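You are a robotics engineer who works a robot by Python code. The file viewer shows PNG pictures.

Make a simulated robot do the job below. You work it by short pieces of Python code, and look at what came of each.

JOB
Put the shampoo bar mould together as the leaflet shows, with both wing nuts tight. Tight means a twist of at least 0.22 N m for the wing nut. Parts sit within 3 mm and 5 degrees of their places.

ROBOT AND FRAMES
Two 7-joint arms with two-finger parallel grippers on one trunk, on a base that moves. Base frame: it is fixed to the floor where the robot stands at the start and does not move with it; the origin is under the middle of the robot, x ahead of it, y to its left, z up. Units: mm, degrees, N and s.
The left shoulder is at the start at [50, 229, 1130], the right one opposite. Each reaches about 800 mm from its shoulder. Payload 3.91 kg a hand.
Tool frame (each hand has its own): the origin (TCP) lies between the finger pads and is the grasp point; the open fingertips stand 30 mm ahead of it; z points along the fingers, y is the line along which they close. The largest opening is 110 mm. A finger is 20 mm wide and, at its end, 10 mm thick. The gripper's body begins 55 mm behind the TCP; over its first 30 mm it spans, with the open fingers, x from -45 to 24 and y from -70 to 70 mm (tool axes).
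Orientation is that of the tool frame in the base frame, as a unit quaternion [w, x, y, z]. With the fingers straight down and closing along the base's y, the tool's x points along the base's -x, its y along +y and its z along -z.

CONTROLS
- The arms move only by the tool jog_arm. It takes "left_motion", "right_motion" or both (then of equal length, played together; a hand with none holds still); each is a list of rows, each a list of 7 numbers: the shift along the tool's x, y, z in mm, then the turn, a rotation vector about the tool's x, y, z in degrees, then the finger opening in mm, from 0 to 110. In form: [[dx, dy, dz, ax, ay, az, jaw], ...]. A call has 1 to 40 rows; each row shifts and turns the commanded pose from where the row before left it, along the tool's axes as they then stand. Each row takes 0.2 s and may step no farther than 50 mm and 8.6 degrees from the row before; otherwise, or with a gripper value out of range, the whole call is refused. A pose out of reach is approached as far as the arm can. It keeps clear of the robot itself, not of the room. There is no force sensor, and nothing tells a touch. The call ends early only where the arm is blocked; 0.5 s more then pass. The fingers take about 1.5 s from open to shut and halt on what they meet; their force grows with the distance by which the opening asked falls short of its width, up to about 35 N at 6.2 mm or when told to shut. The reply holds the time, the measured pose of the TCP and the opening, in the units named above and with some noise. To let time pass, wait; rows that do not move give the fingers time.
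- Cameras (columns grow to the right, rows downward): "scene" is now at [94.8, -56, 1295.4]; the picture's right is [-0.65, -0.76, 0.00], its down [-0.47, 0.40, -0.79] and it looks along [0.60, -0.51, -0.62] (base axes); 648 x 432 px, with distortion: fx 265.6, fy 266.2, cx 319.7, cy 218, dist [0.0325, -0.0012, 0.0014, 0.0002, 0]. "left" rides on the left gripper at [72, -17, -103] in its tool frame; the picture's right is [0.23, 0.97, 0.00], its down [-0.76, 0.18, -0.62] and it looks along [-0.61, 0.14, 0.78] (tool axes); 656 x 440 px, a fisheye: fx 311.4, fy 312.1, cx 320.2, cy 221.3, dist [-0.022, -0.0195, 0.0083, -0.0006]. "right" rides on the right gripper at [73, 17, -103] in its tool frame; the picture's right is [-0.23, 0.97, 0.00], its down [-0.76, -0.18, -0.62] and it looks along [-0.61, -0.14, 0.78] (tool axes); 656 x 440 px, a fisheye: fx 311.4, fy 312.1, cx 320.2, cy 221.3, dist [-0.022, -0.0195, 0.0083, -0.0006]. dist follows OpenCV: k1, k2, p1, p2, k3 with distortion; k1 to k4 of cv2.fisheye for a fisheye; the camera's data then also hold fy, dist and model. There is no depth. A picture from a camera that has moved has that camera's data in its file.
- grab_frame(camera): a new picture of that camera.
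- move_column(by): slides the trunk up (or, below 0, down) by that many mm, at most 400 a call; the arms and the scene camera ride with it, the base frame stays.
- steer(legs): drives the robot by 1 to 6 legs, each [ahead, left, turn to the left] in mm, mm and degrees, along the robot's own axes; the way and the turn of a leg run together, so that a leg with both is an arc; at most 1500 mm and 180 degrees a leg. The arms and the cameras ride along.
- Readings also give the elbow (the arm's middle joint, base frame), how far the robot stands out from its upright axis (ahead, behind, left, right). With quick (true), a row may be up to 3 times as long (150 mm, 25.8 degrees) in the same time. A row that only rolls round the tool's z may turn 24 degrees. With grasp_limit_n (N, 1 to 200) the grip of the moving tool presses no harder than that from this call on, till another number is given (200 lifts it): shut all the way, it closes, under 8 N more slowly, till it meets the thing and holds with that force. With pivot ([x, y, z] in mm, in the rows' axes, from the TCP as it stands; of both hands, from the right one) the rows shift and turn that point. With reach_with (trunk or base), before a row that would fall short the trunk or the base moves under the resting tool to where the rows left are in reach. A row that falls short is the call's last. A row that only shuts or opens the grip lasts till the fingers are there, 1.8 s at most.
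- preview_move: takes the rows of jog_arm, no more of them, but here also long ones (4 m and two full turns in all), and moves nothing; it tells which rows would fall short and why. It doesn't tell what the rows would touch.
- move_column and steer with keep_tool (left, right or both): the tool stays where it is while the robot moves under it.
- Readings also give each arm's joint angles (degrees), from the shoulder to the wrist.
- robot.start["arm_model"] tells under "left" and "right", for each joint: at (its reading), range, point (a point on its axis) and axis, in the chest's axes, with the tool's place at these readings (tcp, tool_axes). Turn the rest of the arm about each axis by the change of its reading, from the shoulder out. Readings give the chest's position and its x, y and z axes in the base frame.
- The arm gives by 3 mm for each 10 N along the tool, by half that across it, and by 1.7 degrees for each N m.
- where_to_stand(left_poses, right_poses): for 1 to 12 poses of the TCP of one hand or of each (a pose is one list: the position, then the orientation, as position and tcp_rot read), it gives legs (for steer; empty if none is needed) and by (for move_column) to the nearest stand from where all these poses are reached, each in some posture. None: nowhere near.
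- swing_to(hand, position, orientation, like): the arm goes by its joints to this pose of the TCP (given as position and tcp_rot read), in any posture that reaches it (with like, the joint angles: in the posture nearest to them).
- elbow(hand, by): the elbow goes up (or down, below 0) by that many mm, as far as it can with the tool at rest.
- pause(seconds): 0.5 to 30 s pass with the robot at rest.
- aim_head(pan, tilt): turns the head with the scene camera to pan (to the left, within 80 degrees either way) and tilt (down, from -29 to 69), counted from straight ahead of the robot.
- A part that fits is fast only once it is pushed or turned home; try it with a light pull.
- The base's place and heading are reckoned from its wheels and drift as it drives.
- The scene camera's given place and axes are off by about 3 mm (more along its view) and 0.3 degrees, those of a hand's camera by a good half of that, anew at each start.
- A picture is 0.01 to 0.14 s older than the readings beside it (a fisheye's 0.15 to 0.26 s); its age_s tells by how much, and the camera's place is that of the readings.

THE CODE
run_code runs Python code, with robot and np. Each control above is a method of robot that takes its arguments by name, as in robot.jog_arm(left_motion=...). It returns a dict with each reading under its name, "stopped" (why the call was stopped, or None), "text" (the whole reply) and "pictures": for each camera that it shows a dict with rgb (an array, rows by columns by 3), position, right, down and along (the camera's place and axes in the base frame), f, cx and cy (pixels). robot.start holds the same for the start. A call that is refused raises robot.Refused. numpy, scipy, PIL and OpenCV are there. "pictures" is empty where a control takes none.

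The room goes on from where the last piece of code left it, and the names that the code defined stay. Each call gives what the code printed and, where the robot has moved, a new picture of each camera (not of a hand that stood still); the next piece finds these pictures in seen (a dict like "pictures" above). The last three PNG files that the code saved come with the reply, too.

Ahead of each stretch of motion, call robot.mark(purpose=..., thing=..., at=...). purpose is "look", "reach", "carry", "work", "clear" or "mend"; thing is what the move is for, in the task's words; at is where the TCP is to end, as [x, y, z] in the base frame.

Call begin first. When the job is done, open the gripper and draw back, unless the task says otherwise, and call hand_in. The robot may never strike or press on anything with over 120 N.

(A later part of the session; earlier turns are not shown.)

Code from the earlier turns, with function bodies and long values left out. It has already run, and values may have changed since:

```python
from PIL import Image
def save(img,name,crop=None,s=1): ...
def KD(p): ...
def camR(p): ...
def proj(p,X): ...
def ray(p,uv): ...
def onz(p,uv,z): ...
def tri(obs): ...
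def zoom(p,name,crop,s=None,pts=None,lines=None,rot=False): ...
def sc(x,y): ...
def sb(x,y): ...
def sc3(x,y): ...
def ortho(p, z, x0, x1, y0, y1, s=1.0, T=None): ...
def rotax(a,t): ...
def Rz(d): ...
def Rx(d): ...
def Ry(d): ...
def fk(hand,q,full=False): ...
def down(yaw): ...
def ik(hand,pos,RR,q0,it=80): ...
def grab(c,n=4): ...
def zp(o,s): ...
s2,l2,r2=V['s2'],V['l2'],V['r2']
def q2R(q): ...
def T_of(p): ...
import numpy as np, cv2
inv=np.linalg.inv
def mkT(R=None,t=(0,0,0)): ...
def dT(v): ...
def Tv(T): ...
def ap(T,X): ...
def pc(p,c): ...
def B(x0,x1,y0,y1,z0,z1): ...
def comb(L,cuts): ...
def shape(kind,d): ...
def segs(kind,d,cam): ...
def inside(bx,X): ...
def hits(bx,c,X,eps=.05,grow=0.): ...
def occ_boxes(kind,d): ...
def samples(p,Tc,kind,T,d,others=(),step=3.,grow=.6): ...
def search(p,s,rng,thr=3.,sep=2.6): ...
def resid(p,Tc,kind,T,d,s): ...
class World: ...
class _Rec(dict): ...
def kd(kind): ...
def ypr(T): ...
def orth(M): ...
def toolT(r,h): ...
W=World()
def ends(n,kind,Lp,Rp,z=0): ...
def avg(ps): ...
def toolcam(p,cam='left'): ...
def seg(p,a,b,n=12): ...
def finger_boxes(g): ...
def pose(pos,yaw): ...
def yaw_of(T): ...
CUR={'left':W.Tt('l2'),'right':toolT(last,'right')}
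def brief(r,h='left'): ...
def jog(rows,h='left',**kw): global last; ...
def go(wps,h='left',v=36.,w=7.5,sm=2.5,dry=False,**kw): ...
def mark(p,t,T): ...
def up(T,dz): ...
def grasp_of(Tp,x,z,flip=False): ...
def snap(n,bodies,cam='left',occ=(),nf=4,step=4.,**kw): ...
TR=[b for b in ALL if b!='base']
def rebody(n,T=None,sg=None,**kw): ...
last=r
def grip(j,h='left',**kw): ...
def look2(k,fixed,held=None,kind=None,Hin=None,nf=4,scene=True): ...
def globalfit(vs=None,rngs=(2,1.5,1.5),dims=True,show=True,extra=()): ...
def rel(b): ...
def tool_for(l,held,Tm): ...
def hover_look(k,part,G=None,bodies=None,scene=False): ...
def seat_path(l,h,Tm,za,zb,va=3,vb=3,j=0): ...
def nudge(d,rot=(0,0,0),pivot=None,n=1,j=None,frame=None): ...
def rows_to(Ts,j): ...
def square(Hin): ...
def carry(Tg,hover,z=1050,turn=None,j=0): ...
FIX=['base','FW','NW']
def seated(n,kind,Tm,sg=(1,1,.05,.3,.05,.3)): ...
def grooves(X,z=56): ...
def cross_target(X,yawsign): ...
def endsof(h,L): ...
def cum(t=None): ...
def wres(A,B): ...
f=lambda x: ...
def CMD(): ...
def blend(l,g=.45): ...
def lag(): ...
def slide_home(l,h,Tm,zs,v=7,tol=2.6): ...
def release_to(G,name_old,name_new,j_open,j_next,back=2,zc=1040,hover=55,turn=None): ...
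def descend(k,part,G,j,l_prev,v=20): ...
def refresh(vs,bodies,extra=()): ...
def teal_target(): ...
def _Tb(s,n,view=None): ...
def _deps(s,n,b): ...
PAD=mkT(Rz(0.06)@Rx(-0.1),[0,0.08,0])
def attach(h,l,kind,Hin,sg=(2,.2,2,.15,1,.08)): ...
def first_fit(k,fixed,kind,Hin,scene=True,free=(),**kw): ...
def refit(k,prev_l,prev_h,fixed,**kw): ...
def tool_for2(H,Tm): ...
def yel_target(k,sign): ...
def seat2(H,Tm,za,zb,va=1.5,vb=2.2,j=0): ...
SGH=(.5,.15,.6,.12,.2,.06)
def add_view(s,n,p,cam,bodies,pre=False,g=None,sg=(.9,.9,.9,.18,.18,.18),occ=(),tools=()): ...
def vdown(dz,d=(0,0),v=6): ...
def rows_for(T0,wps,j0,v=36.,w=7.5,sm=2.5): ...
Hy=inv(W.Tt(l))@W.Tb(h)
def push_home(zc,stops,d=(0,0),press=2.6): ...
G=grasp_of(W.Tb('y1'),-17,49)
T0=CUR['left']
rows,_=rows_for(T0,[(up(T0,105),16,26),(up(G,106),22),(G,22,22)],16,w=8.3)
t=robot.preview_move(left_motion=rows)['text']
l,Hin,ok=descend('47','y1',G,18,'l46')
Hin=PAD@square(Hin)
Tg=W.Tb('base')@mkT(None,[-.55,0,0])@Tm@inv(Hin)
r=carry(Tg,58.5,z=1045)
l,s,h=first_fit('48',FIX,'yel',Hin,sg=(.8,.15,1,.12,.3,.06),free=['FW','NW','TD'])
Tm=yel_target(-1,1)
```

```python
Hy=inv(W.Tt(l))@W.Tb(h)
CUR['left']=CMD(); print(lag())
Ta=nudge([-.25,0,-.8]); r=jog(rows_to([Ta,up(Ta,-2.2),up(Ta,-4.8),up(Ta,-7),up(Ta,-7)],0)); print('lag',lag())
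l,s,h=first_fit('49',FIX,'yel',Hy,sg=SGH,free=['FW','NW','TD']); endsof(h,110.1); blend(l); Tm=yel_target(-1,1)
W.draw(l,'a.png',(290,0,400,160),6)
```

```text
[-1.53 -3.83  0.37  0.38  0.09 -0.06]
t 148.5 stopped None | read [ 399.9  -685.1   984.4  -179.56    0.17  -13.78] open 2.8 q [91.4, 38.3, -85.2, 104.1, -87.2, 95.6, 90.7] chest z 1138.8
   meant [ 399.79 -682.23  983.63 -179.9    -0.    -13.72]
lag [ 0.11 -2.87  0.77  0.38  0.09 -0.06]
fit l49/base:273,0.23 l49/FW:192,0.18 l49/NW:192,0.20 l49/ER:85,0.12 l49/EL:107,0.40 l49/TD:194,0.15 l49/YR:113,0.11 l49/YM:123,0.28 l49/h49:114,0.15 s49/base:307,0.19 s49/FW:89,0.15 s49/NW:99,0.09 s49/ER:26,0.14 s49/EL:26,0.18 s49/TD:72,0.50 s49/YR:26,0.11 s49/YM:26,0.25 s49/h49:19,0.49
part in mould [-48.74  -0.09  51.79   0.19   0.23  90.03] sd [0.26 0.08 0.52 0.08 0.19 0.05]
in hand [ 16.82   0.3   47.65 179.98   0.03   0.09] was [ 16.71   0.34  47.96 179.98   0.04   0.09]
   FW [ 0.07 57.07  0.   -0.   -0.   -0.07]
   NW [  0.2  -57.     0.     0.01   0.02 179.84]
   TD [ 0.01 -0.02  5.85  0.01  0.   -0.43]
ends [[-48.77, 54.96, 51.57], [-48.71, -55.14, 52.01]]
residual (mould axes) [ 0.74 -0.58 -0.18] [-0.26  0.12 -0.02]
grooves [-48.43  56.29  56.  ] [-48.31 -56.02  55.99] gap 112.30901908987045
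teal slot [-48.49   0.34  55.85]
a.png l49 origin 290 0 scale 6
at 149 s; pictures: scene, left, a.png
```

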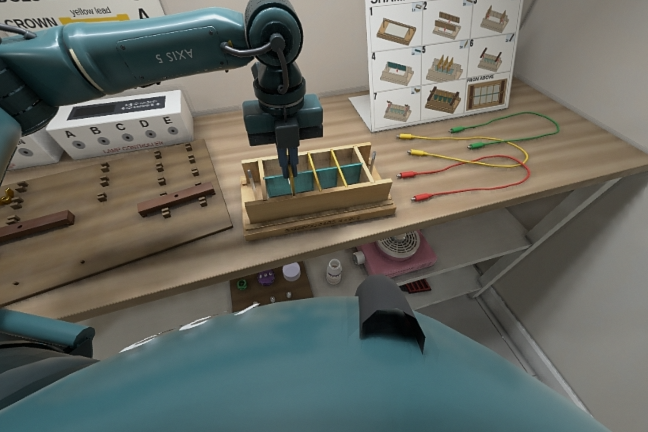

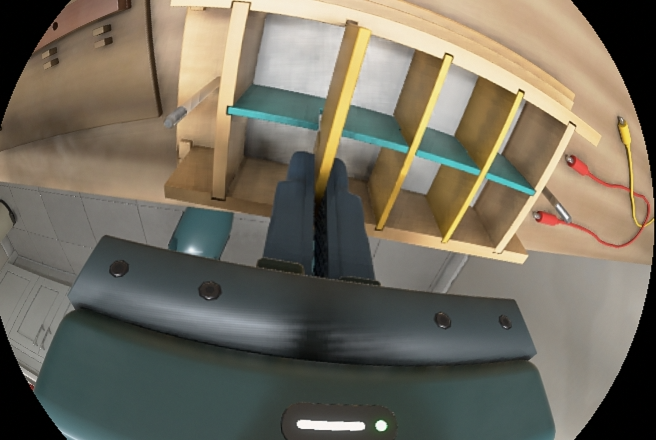

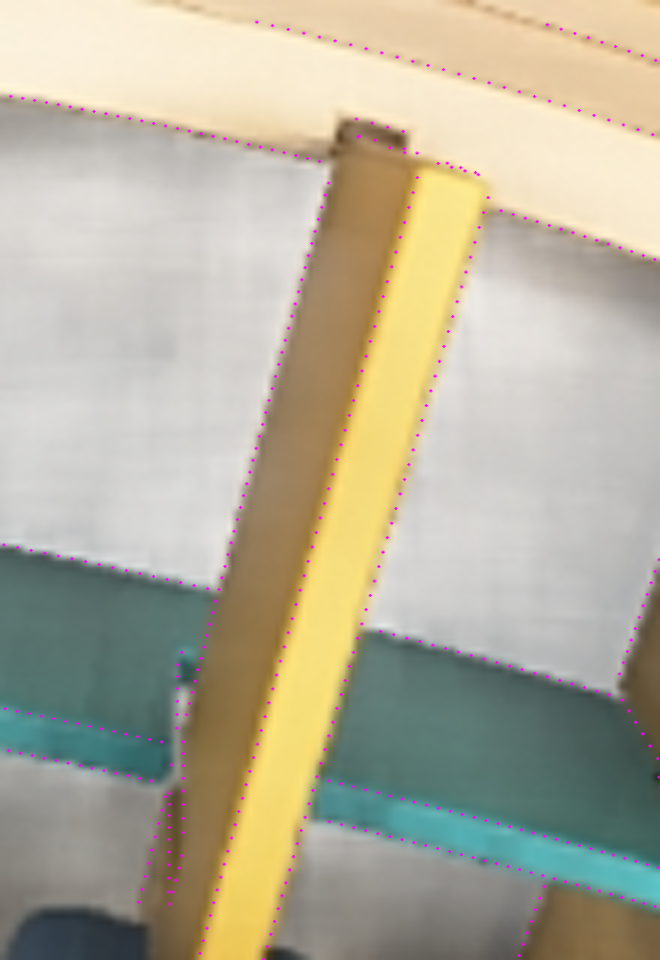

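```python
ok=push_home(rel(h)[2,3],[26.5,6.5],(.2,.25),press=2.8)
l,s,h=first_fit('50',FIX,'yel',Hy,sg=SGH,free=['FW','NW','TD']); endsof(h,110.1); blend(l,0)
W.draw(l,'a.png',(150,0,610,290),3)
```

```text
t 150.2 stopped None | read [ 401.   -684.6   959.8  -179.67    0.15  -13.67] open 2.8 q [88.9, 38.4, -86.5, 104.3, -89.8, 93.3, 90.6] chest z 1138.7
   meant [ 399.98 -682.48  958.34 -179.9    -0.    -13.72]
26.5 [ 1.02 -2.12  1.46  0.26  0.1   0.05]
t 151.5 stopped None | read [ 399.3  -684.8   939.4  -179.56    0.17  -13.78] open 2.8 q [86.9, 38.5, -87.7, 104.6, -92.0, 91.4, 90.7] chest z 1138.8
   meant [ 399.98 -682.49  938.34 -179.9    -0.    -13.72]
6.5 [-0.68 -2.31  1.06  0.38  0.09 -0.06]
t 152.0 stopped None | read [ 399.2  -684.7   939.   -179.65   -0.07  -13.9 ] open 2.8 q [86.9, 38.5, -87.7, 104.7, -92.3, 91.3, 90.8] chest z 1138.9
   meant [ 399.99 -682.48  935.54 -179.9    -0.    -13.72]
[-0.79 -2.22  3.46  0.24 -0.13 -0.18]
fit l50/base:285,0.25 l50/FW:245,0.19 l50/NW:115,0.27 l50/ER:93,0.16 l50/EL:134,0.38 l50/TD:242,0.17 l50/YR:132,0.18 l50/YM:150,0.28 l50/h50:99,0.21 s50/base:298,0.17 s50/FW:33,0.16 s50/NW:97,0.11 s50/ER:26,0.12 s50/EL:15,0.12 s50/TD:35,0.51 s50/YR:18,0.12 s50/YM:12,0.30 s50/h50:6,0.61
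part in mould [-48.54  -0.19   6.54   0.25  -0.2   90.09] sd [0.26 0.08 0.53 0.09 0.19 0.05]
in hand [  16.61    0.27   47.66 -179.98    0.05    0.08] was [ 16.71   0.34  47.96 179.98   0.04   0.09]
   FW [-0.13 57.   -0.    0.   -0.01 -0.06]
   NW [  0.18 -57.03  -0.     0.01   0.   179.99]
   TD [ 0.05 -0.61  5.8  -0.07  0.   -0.19]
ends [[-48.62, 54.86, 6.73], [-48.46, -55.24, 6.34]]
residual (mould axes) [ 0.8  -1.07  2.55] [0.16 0.13 0.03]
a.png l50 origin 150 0 scale 3
at 152 s; pictures: scene, left, a.png
```

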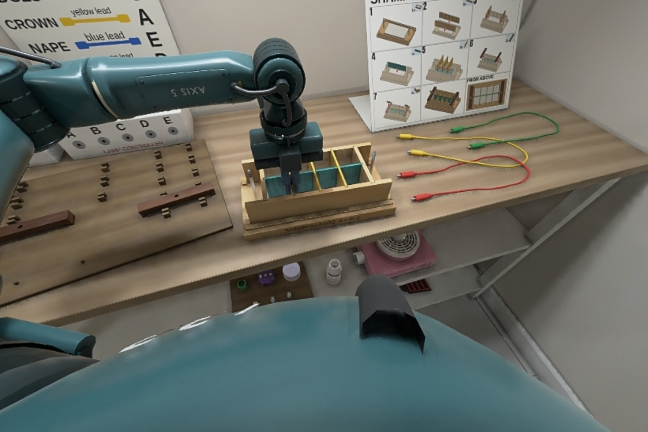

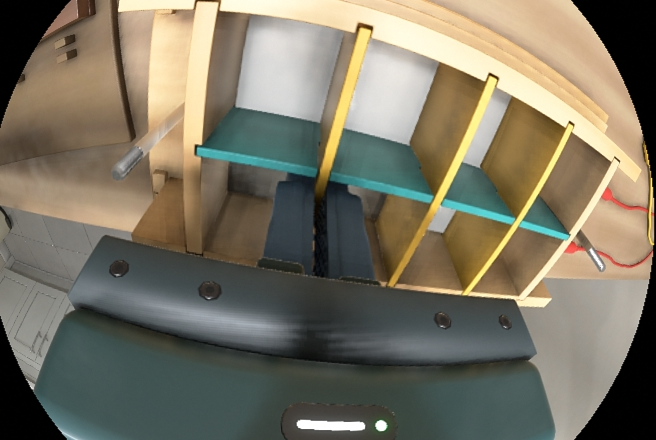

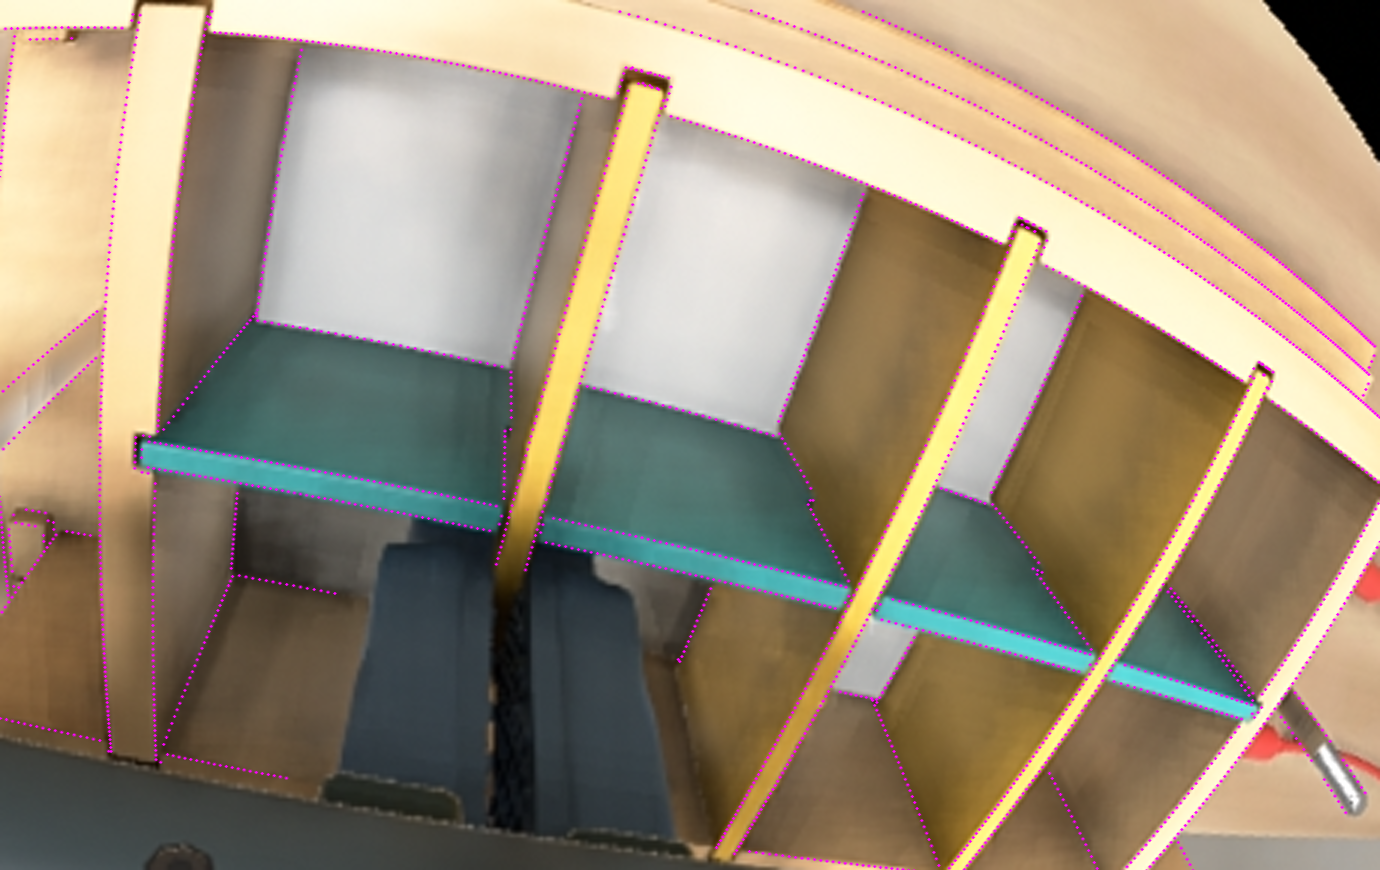

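```python
def crop_at(n,X,r,sc,gamma=.6,model=None):
    p=W.cam(n); u=proj(p,X)[0]; x0,y0=int(u[0]-r),int(u[1]-r)
    img=np.pad(p['f32'],((200,200),(200,200),(0,0)))[y0+200:y0+200+2*r,x0+200:x0+200+2*r]
    im=cv2.resize((np.clip(img/255,0,1)**gamma*255).astype(np.uint8),None,fx=sc,fy=sc,interpolation=cv2.INTER_CUBIC)
    if model is not None:
        for L in model:
            q=(proj(p,L)-[x0,y0]+.5)*sc-.5; cv2.polylines(im,[(q*16).astype(np.int32)],False,(0,255,0),1,cv2.LINE_AA,4)
    cv2.putText(im,'%s %d,%d'%(n,x0,y0),(4,14),0,.5,(255,0,0),1); return im
def tile(ims,cols,name):
    while len(ims)%cols: ims.append(np.zeros_like(ims[0]))
    Image.fromarray(np.concatenate([np.concatenate(ims[i:i+cols],1) for i in range(0,len(ims),cols)],0)).save(name)
b1,b2=W.Tb('b1'),W.Tb('b2')
tile([crop_at(n,ap(T,[x,0,3]),32,7) for n,T,x in [('l4',b2,-64),('l10',b2,-64),('l15',b2,-64),('l21',b1,64),('l47',b1,-64),('l40',b2,-64)]],3,'a.png')
tile([crop_at(n,ap(T,[x,0,3]),20,11) for n,T,x in [('l22',b2,64),('l22',b2,-64),('l25',b2,64),('s48',b1,64),('s48',b2,64),('s48',b2,-64)]],3,'b.png')
N1=np.array([520,-167,878.]); N2=np.array([672,-178,878.])
tile([crop_at('l46',N1,36,6,.8),crop_at('l47',N1,36,6,.8),crop_at('l20',N1,36,6,.8),crop_at('l46',N2,36,6,.8),crop_at('l47',N2,36,6,.8),crop_at('l26',N2,36,6,.8)],3,'c.png')
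```

```text
at 152 s; pictures: a.png, b.png, c.png
```

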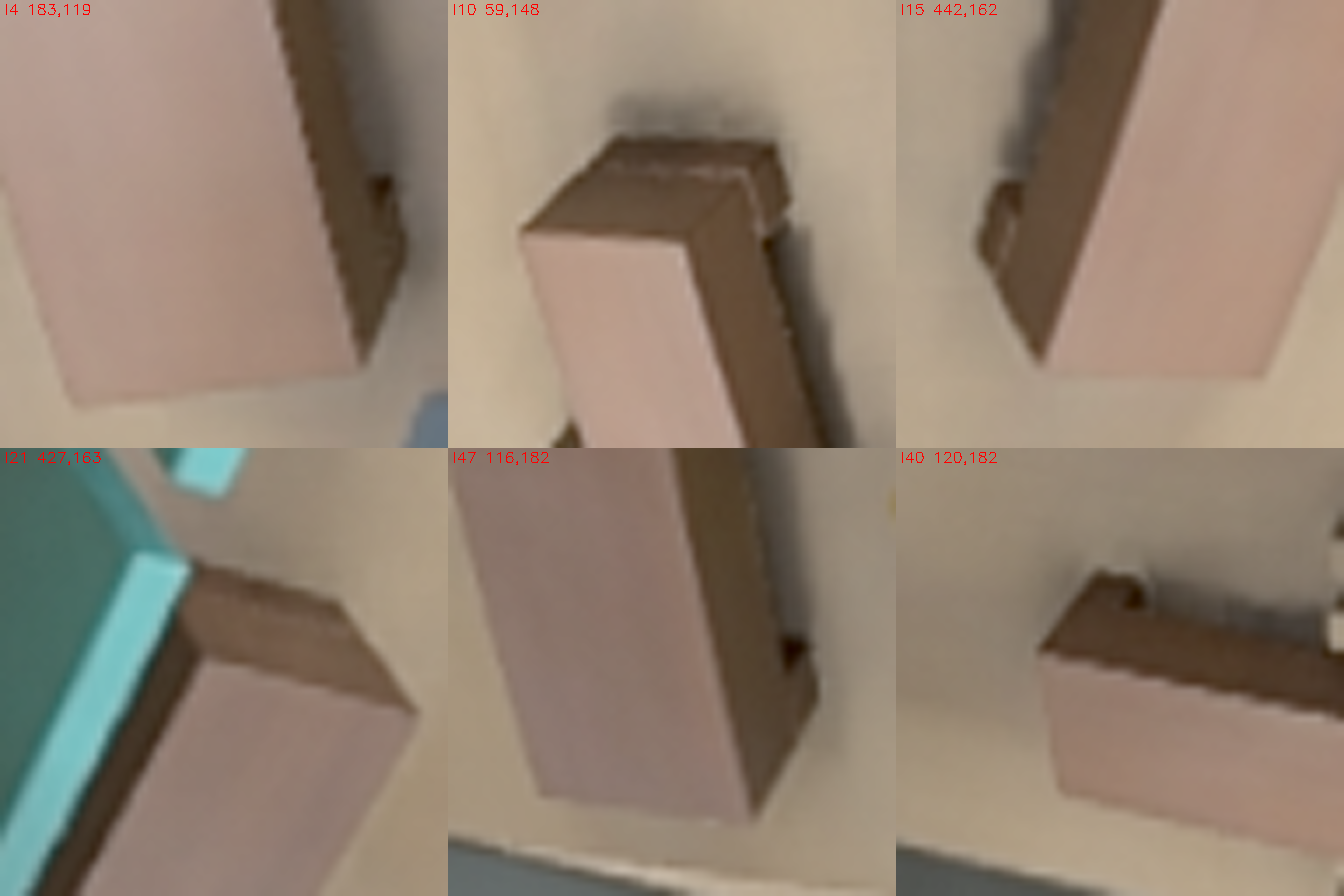

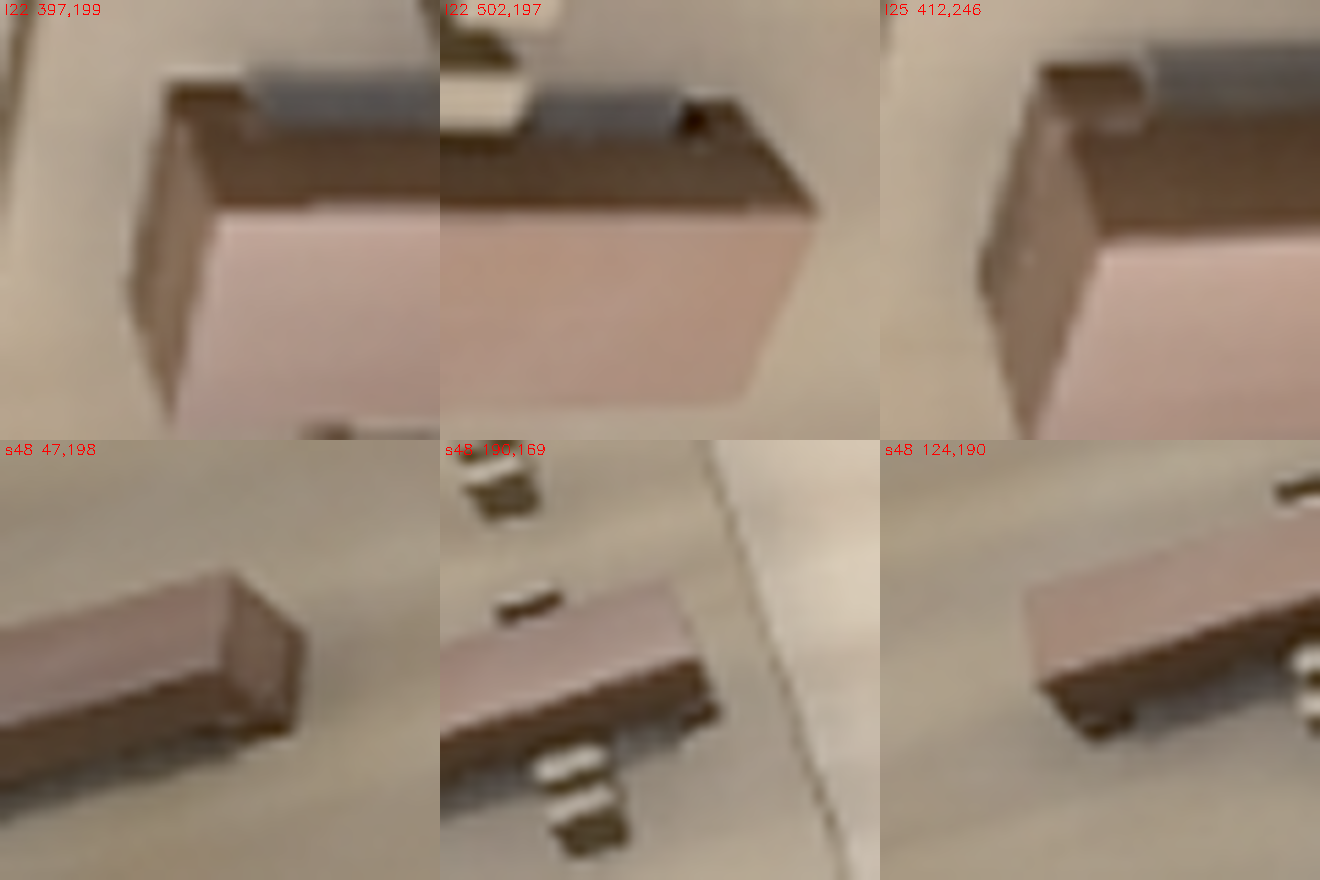

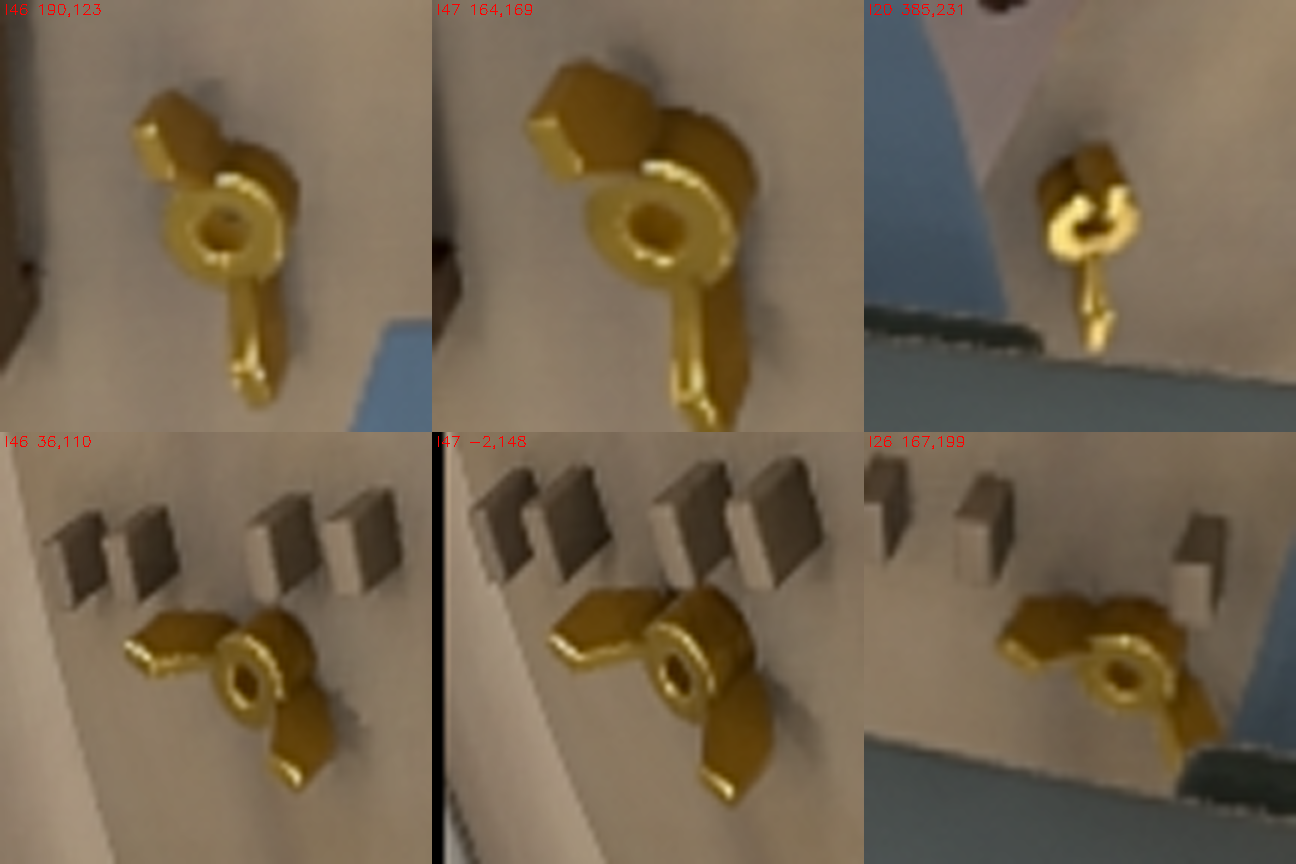

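```python
for k,v in dict(fL=8,fH=5,bH=14).items(): W.x['d:'+k][0]=v; W.m['d:'+k][0]=v
for b in('b1','b2'):
    T=W.Tb(b).copy(); T[2,3]=W.x['zt'][0]+5; rebody(b,T,sg=(5,5,1,.02,.02,3))
bv=['l4','l9','l10','l14','l15','l20','l21','l26','l34','l35','l40','l46','l47']
for n in('l22','l25','s48'): W.views[n]['bodies']=W.views[n]['bodies']+['b2']+(['b1'] if n=='s48' else [])
W.solve(bv+['l22','l25','s48'],['b:b1','b:b2']+['d:'+k for k in('fL','fH','bH','bL','bW','bR')],rngs=(2.5,2,1.5,1.5),only=['b1','b2'],thr=2.)
print({k:(round(float(W.x['d:'+k][0]),2),round(float(W.sd['d:'+k][0]),2)) for k in('fL','fH','bH','bL','bW','bR')}); print(ypr(W.Tb('b1')),ypr(W.Tb('b2')),W.x['zt'])
def px(o,sc,c): return lambda x,y:(o[0]+(x-c[0]+.5)/sc-.5,o[1]+(y-c[1]+.5)/sc-.5)
A=(W.cam('l46'),px((190,123),6,(0,0))); Bq=(W.cam('l47'),px((164,169),6,(432,0))); Cq=(W.cam('l20'),px((385,231),6,(864,0)))
D=(W.cam('l46'),px((36,110),6,(0,432))); E=(W.cam('l47'),px((-2,148),6,(432,432))); Fq=(W.cam('l26'),px((167,199),6,(864,432)))
t3=lambda *a: tri([(c[0],c[1](*u)) for c,u in a])
print('n1 hub',t3((A,(225,231)),(Bq,(660,228)),(Cq,(1093,228))),)
print('n1 tipA',t3((A,(150,146)),(Bq,(554,146)))); print('n1 tipB',t3((A,(252,384)),(Bq,(698,420)),(Cq,(1097,335))))
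print('n2 hub',t3((D,(245,680)),(E,(677,675)),(Fq,(1123,677))))
print('n2 tipA',t3((D,(140,658)),(E,(565,648)),(Fq,(1020,655)))); print('n2 tipB',t3((D,(287,775)),(E,(718,785))))
Mb=W.Tb('base'); d=W.dims()
def ring(c,r,T=np.eye(4)): t=np.linspace(0,2*np.pi,25); return ap(T,np.c_[c[0]+r*np.cos(t),c[1]+r*np.sin(t),np.full(25,c[2])])
tile([crop_at(n,ap(Mb,[s_*d['stX'],0,74]),20,11,.9,[ring((s_*d['stX'],0,z),3,Mb) for z in(70,82)]) for n,s_ in [('l39',1),('l50',-1),('l44',-1),('l37',1),('l17',-1),('s48',1)]],3,'a.png')
```

```text
fit l4/b2:148,0.27 l9/b2:98,0.17 l10/b2:51,0.19 l14/b2:140,0.22 l15/b2:177,0.18 l20/b1:76,0.18 l20/b2:27,0.28 l21/b1:72,0.09 l21/b2:26,0.17 l26/b1:67,0.20 l26/b2:12,0.09 l34/b2:150,0.21 l35/b2:173,0.18 l40/b1:54,0.51 l40/b2:92,0.24 l46/b1:150,0.20 l47/b1:194,0.15 l22/b2:115,0.29 l25/b2:127,0.21 s48/b2:92,0.21 s48/b1:88,0.24
{'fL': (7.07, 0.53), 'fH': (4.16, 0.31), 'bH': (14.04, 0.2), 'bL': (141.37, 0.15), 'bW': (23.93, 0.05), 'bR': (3.73, 0.06)}
[ 557.29 -220.61  874.2     0.     -0.    -92.32] [ 513.14 -477.35  874.26   -0.      0.    -90.18] [869.31]
n1 hub (array([ 518.82, -166.75,  878.97]), [0.95, 0.65, 0.38])
n1 tipA (array([ 526.05, -180.14,  884.7 ]), [0.1, 0.13])
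n1 tipB (array([ 513.94, -151.26,  889.  ]), [0.91, 0.5, 0.51])
n2 hub (array([ 666.42, -174.65,  878.56]), [0.62, 0.37, 0.36])
n2 tipA (array([ 679.5 , -184.41,  887.7 ]), [1.16, 0.73, 0.6])
n2 tipB (array([ 656.03, -162.66,  885.75]), [0.83, 0.95])
at 152 s; pictures: a.png
```

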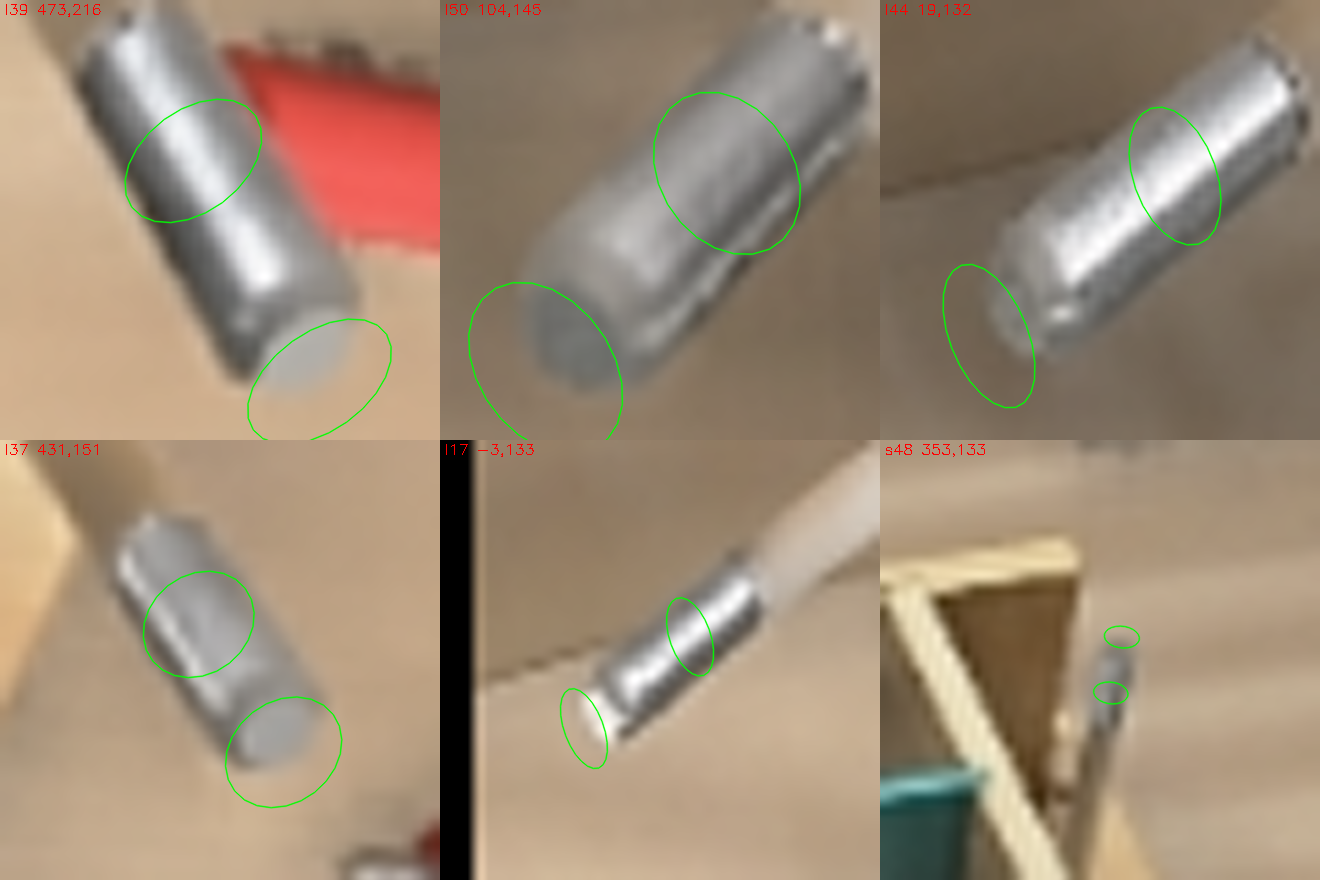

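```python
q=toolcam(l2)
for uv,y in [((202.8,134),-55),((201.8,170),-55),((427,181.3),55),((413,209.3),55)]:
    dd=ray(q,uv)[0]; print(q['position']+dd*(y-q['position'][1])/dd[1])
for n,k in(('s5','l5'),('s29','l29'),('s36','l36')):
    Tt=W.Tt(k); g=W.views[k]['g']
    ims=[crop_at(n,ap(Tt,[0,0,22]),14,16,.7,m) for m in(None,[ap(Tt,[[x,s_*(g/2+10),z] for x in(-10,10)]) for z in(30,) for s_ in(-1,1)]+[ap(Tt,[[x,s_*g/2,30],[x,s_*(g/2+10),30]]) for x in(-10,10) for s_ in(-1,1)])]
    globals().setdefault('_ims',[]).extend(ims)
tile([_ims[i] for i in(0,2,4,1,3,5)],3,'a.png')
t3=lambda *a: tri([(W.cam(n),px(o,11,c)(*u)) for n,o,c,u in a])
for nm,a in {'R':[('l39',(473,216),(0,0),(305,350)),('l37',(431,151),(0,440),(277,733)),('s48',(353,133),(880,440),(1120,652))],'L':[('l50',(104,145),(440,0),(572,336)),('l44',(19,132),(880,0),(1012,316)),('l17',(-3,133),(440,440),(598,716))]}.items():
    X,e=t3(*a); print(nm,ap(inv(Mb),X),e)
```

```text
[ 10.87 -55.    26.11]
[ -9.14 -55.    26.87]
[10.47 55.   25.32]
[-7.76 55.   25.86]
R [119.59  -0.36  79.46] [0.96, 0.53, 0.35]
L [-118.93    0.06   80.45] [0.42, 0.29, 0.06]
at 152 s; pictures: a.png
```

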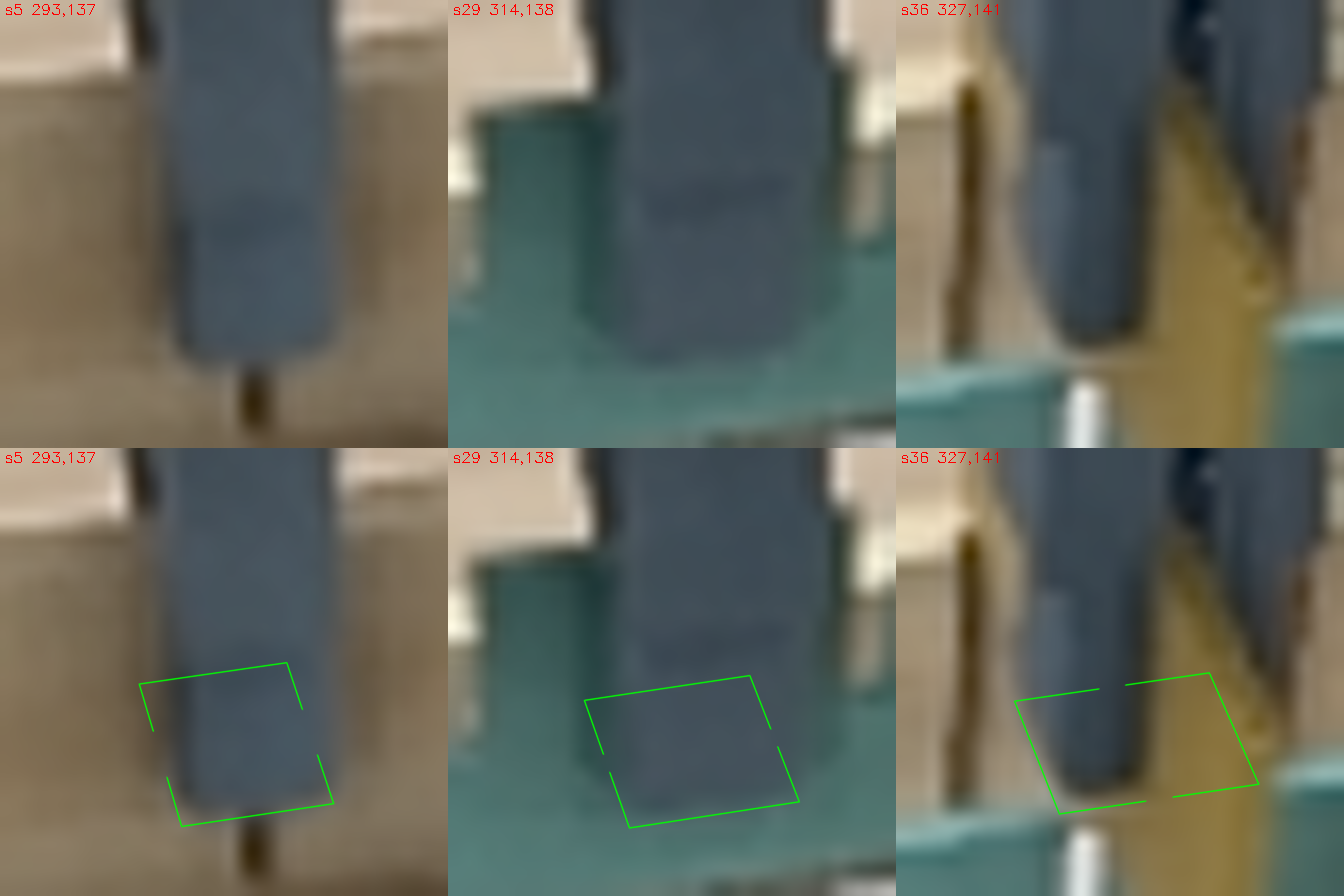

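```python
W.x['d:stH'][0]=80; W.m['d:stH'][0]=80; W.sg['d:stH'][0]=.01
Image.fromarray(ortho(W.cam('l34'),880,470,570,-560,-400,6)).save('a.png')
Image.fromarray(ortho(W.cam('l46'),880,490,710,-260,-130,5)).save('b.png')
a=W.cam('l34'); b=W.cam('l14'); print(tri([(a,(20+664/2,300/2)),(b,(20+795/2,200/2))]))
```

```text
(array([ 542.39, -450.36,  871.83]), [0.1, 0.1])
at 152 s; pictures: a.png, b.png
```

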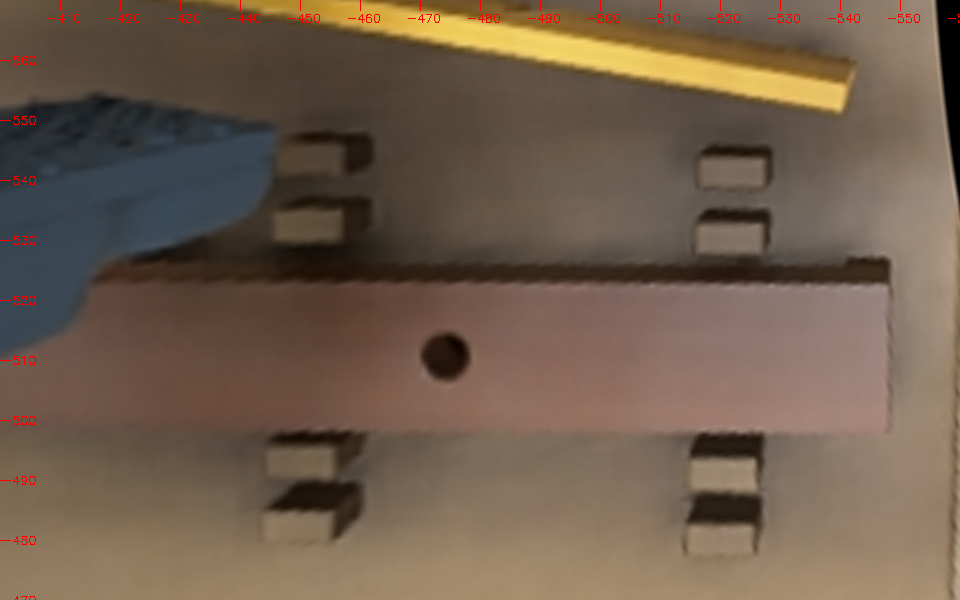

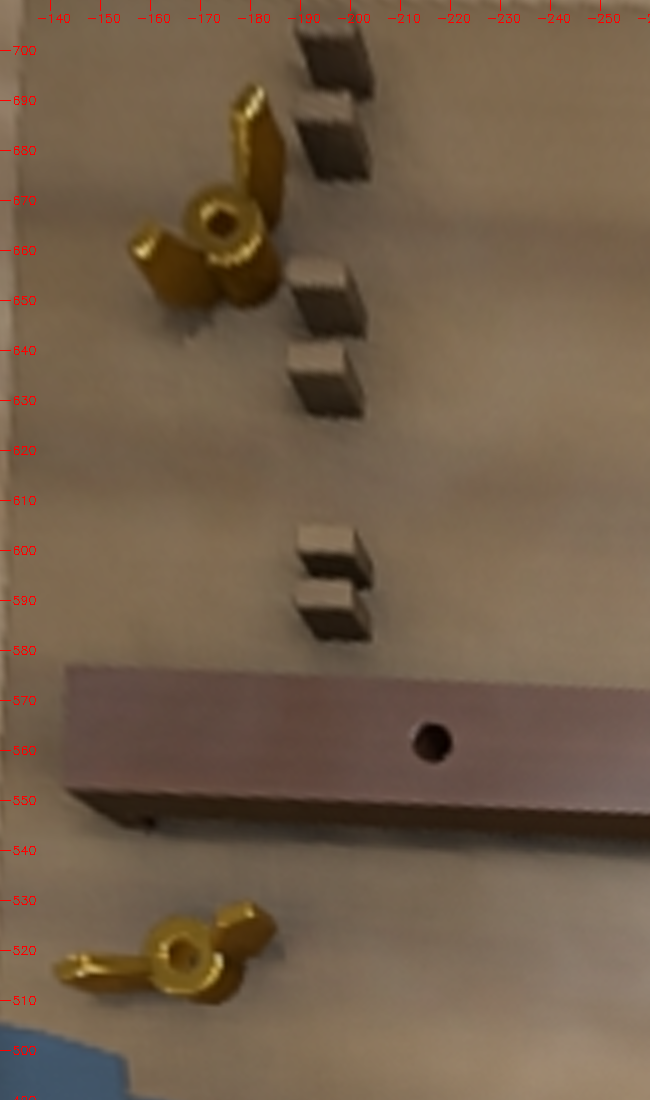

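```python
seated('YL','yel',mkT(Rz(90.05),[-48.5,-.2,6]),(1,1,.2,.2,.05,.3)); FIX.append('YL')
G=grasp_of(W.Tb('b2'),0,31.5); print(ypr(G))
r=release_to(G,'cross divider','clamp bar',16,42,back=2.5,hover=45)
l=hover_look('51','b2')
snap('s51',FIX,'scene',nf=3); refresh(['s51'],[]); W.draw('s51','b.png',(220,125,410,245),7)
```

```text
[ 513.14 -477.35  905.76  180.      0.    -90.18]
t 152.7 stopped None | read [ 398.2  -685.4   939.7  -179.59    0.4   -13.89] open 16.2 q [88.3, 38.6, -89.2, 104.5, -91.0, 90.5, 90.5] chest z 1136.9
   meant [ 399.99 -682.49  938.04 -179.9    -0.    -13.72]
t 157.2 stopped None | read [ 512.5  -479.9   952.2   179.84   -0.    -90.32] open 41.9 q [82.7, 75.5, -80.5, 109.7, -90.8, 92.8, -17.8] chest z 1137.0
   meant [ 513.14 -477.35  950.76  180.      0.    -90.18]
fit l51/b2:196,0.50 l51/tray:106,0.15
tool [ 512.67 -479.03  951.7   179.91    0.03  -90.25] tool-meant [ 1.68  0.46 -0.95 -0.09 -0.03  0.08] v [ 1.17  0.81 -0.03 -0.11  0.   -0.05]
part in tool [  -1.64   -0.58   77.45 -179.91    0.03   -0.08]
a.png l51 origin 20 0 scale 2
b.png s51 origin 220 125 scale 7
at 157 s; pictures: scene, left, a.png, b.png
```

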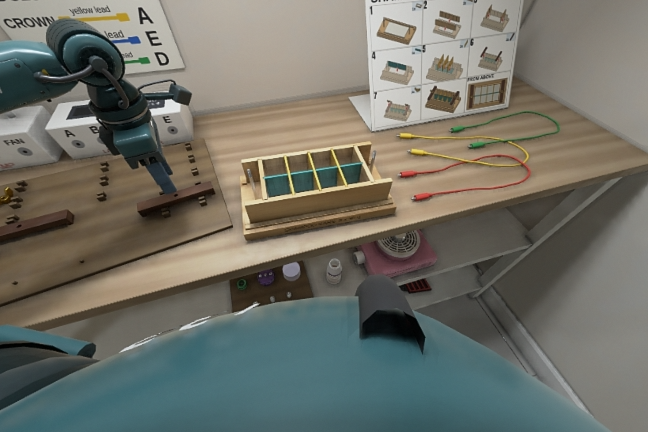

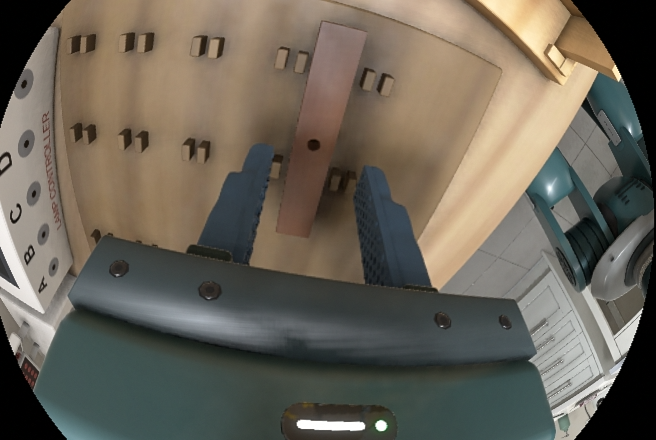

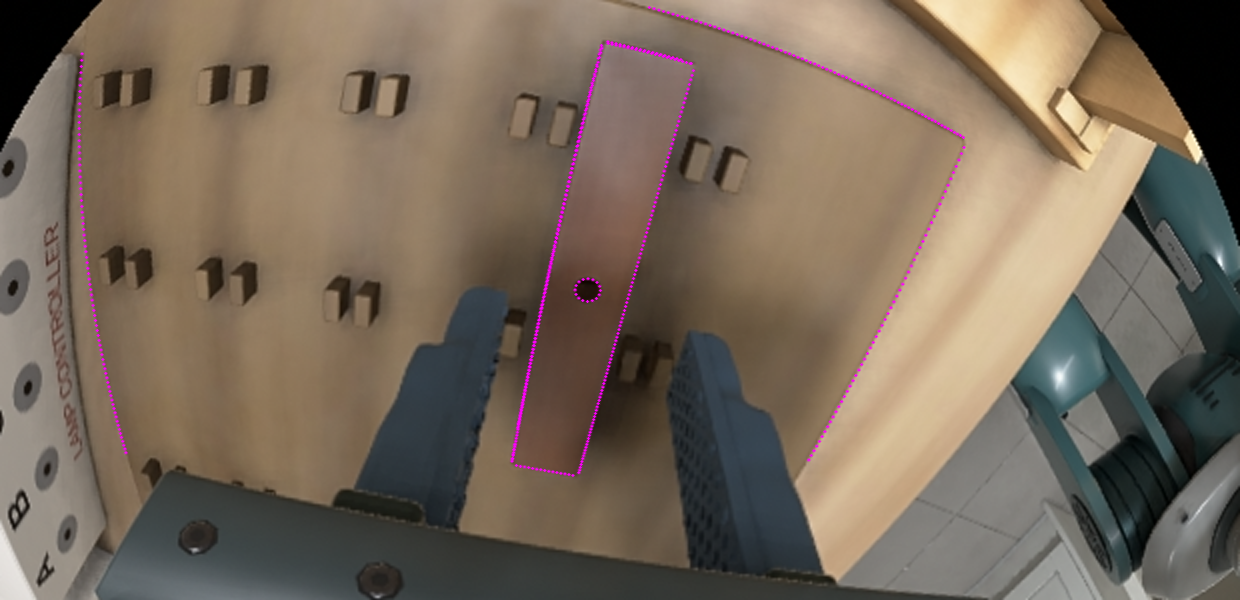

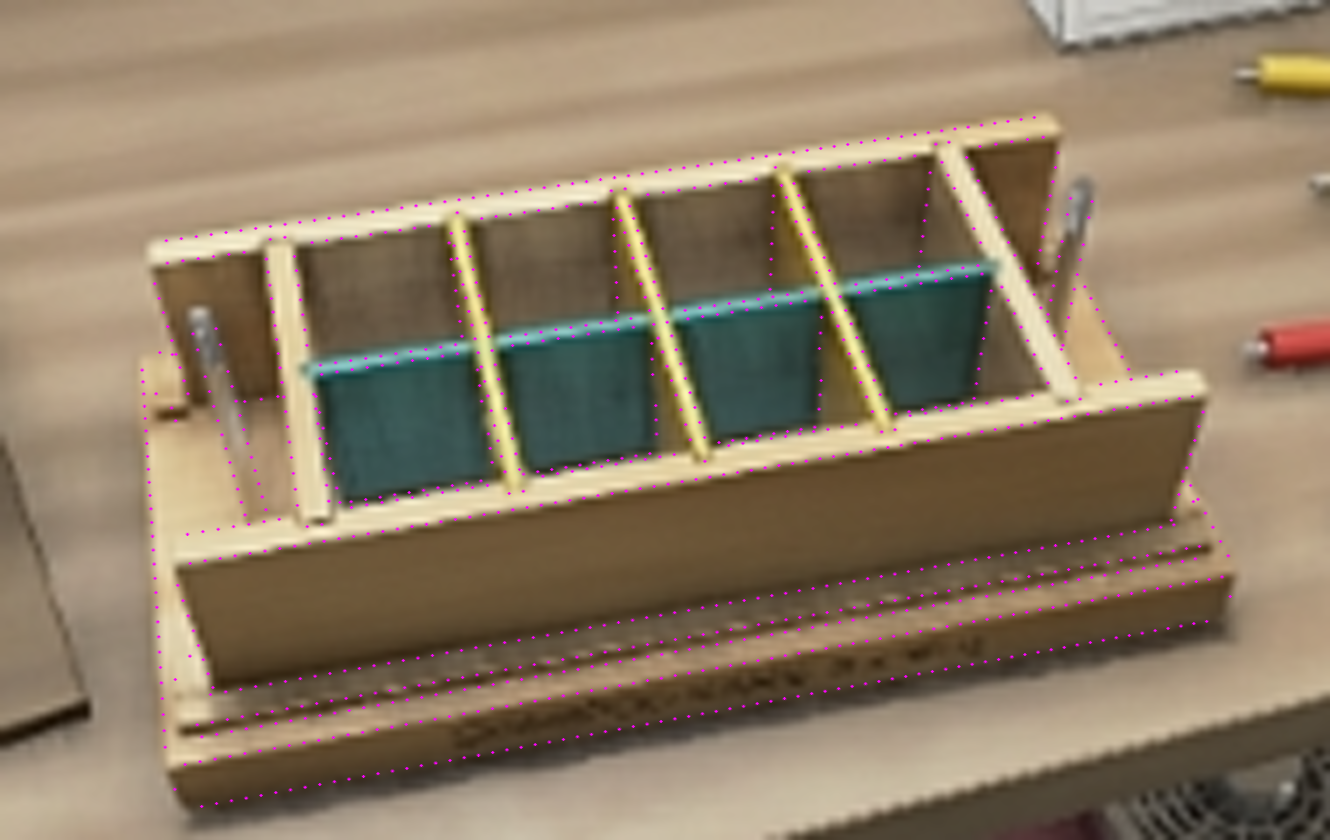

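```python
l,Hin,ok=descend('52','b2',G,36,'l51',v=16)
assert abs(Hin[1,3])<2 and 30<Hin[2,3]<33.5
r=grip(0); assert 19<r['left_opening']<26
Hin=PAD@square(Hin); Hin[1,3]=.25
STX=119.2
Tm=mkT(Rz(90),[STX,0,0]); Tg=W.Tb('base')@mkT(None,[-.6,0.2,0])@Tm@inv(Hin); print(ypr(Tg))
assert abs(yaw_of(Tg)-346)<3
mark('carry','clamp bar',up(Tg,56))
r=carry(Tg,83,z=1045); TR.remove('b2')
l,s,h=first_fit('53',FIX,'bar',Hin,sg=(.8,.2,1,.5,.5,.1),free=['FW','NW']); endsof(h,141.4); blend(l)
W.draw(l,'a.png',(100,0,460,290),3); W.draw(s,'b.png',(300,95,420,215),8); print(last['left_elbow'])
```

```text
residual (mould axes) [ 1.74 -0.05  0.95] [-0.1   0.01 -0.08]
t 158.8 stopped None | read [ 513.8  -478.4   904.    179.84   -0.    -90.32] open 37.1 q [81.9, 75.6, -87.8, 109.3, -93.6, 85.3, -18.0] chest z 1133.9
   meant [ 513.14 -477.35  905.76  180.      0.    -90.18]
fit l52/b2:218,0.39 l52/tray:103,0.10
part in tool [  -0.4     0.26   32.07 -179.96   -0.04   -0.08]
t 159.6 stopped None | read [ 513.8  -478.4   904.    179.84   -0.    -90.32] open 23.4 q [81.9, 75.6, -87.8, 109.3, -93.7, 85.4, -18.0] chest z 1133.9
   meant [ 513.46 -476.35  905.19 -179.95   -0.01  -90.13]
[ 375.79 -849.33  916.01 -179.9    -0.    -13.79]
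t 164.2 stopped None | read [ 375.7  -849.4   998.4   179.86    0.21  -13.9 ] open 23.4 q [94.1, 6.6, -86.2, 65.6, -87.9, 95.4, 83.8] chest z 1136.5
   meant [ 375.79 -849.33  999.01 -179.9    -0.    -13.79]
fit l53/base:205,0.50 l53/FW:135,0.12 l53/NW:152,0.17 l53/ER:50,0.42 l53/EL:59,0.13 l53/TD:147,0.16 l53/YR:109,0.15 l53/YM:105,0.26 l53/YL:93,0.16 l53/h53:139,0.46 s53/base:302,0.42 s53/FW:99,0.12 s53/NW:99,0.12 s53/ER:25,0.15 s53/EL:26,0.16 s53/TD:79,0.50 s53/YR:26,0.09 s53/YM:26,0.20 s53/YL:26,0.10 s53/h53:48,0.40
part in mould [118.01   0.23  84.05   0.05   0.09  89.91] sd [0.21 0.11 0.38 0.43 0.38 0.08]
in hand [  -0.55    0.29   31.21 -179.87    0.04    0.07] was [ -0.4    0.25  32.07 179.9    0.     0.06]
   FW [ 0.26 57.1   0.   -0.01  0.   -0.07]
   NW [   0.39  -57.17   -0.      0.      0.   -179.95]
ends [[118.12, 70.93, 83.93], [117.91, -70.47, 84.16]]
residual (mould axes) [-0.74  0.25  0.19] [-0.13 -0.18 -0.08]
a.png l53 origin 100 0 scale 3
b.png s53 origin 300 95 scale 8
[399.7, -549.2, 1159.8]
at 164 s; pictures: scene, left, a.png, b.png
```

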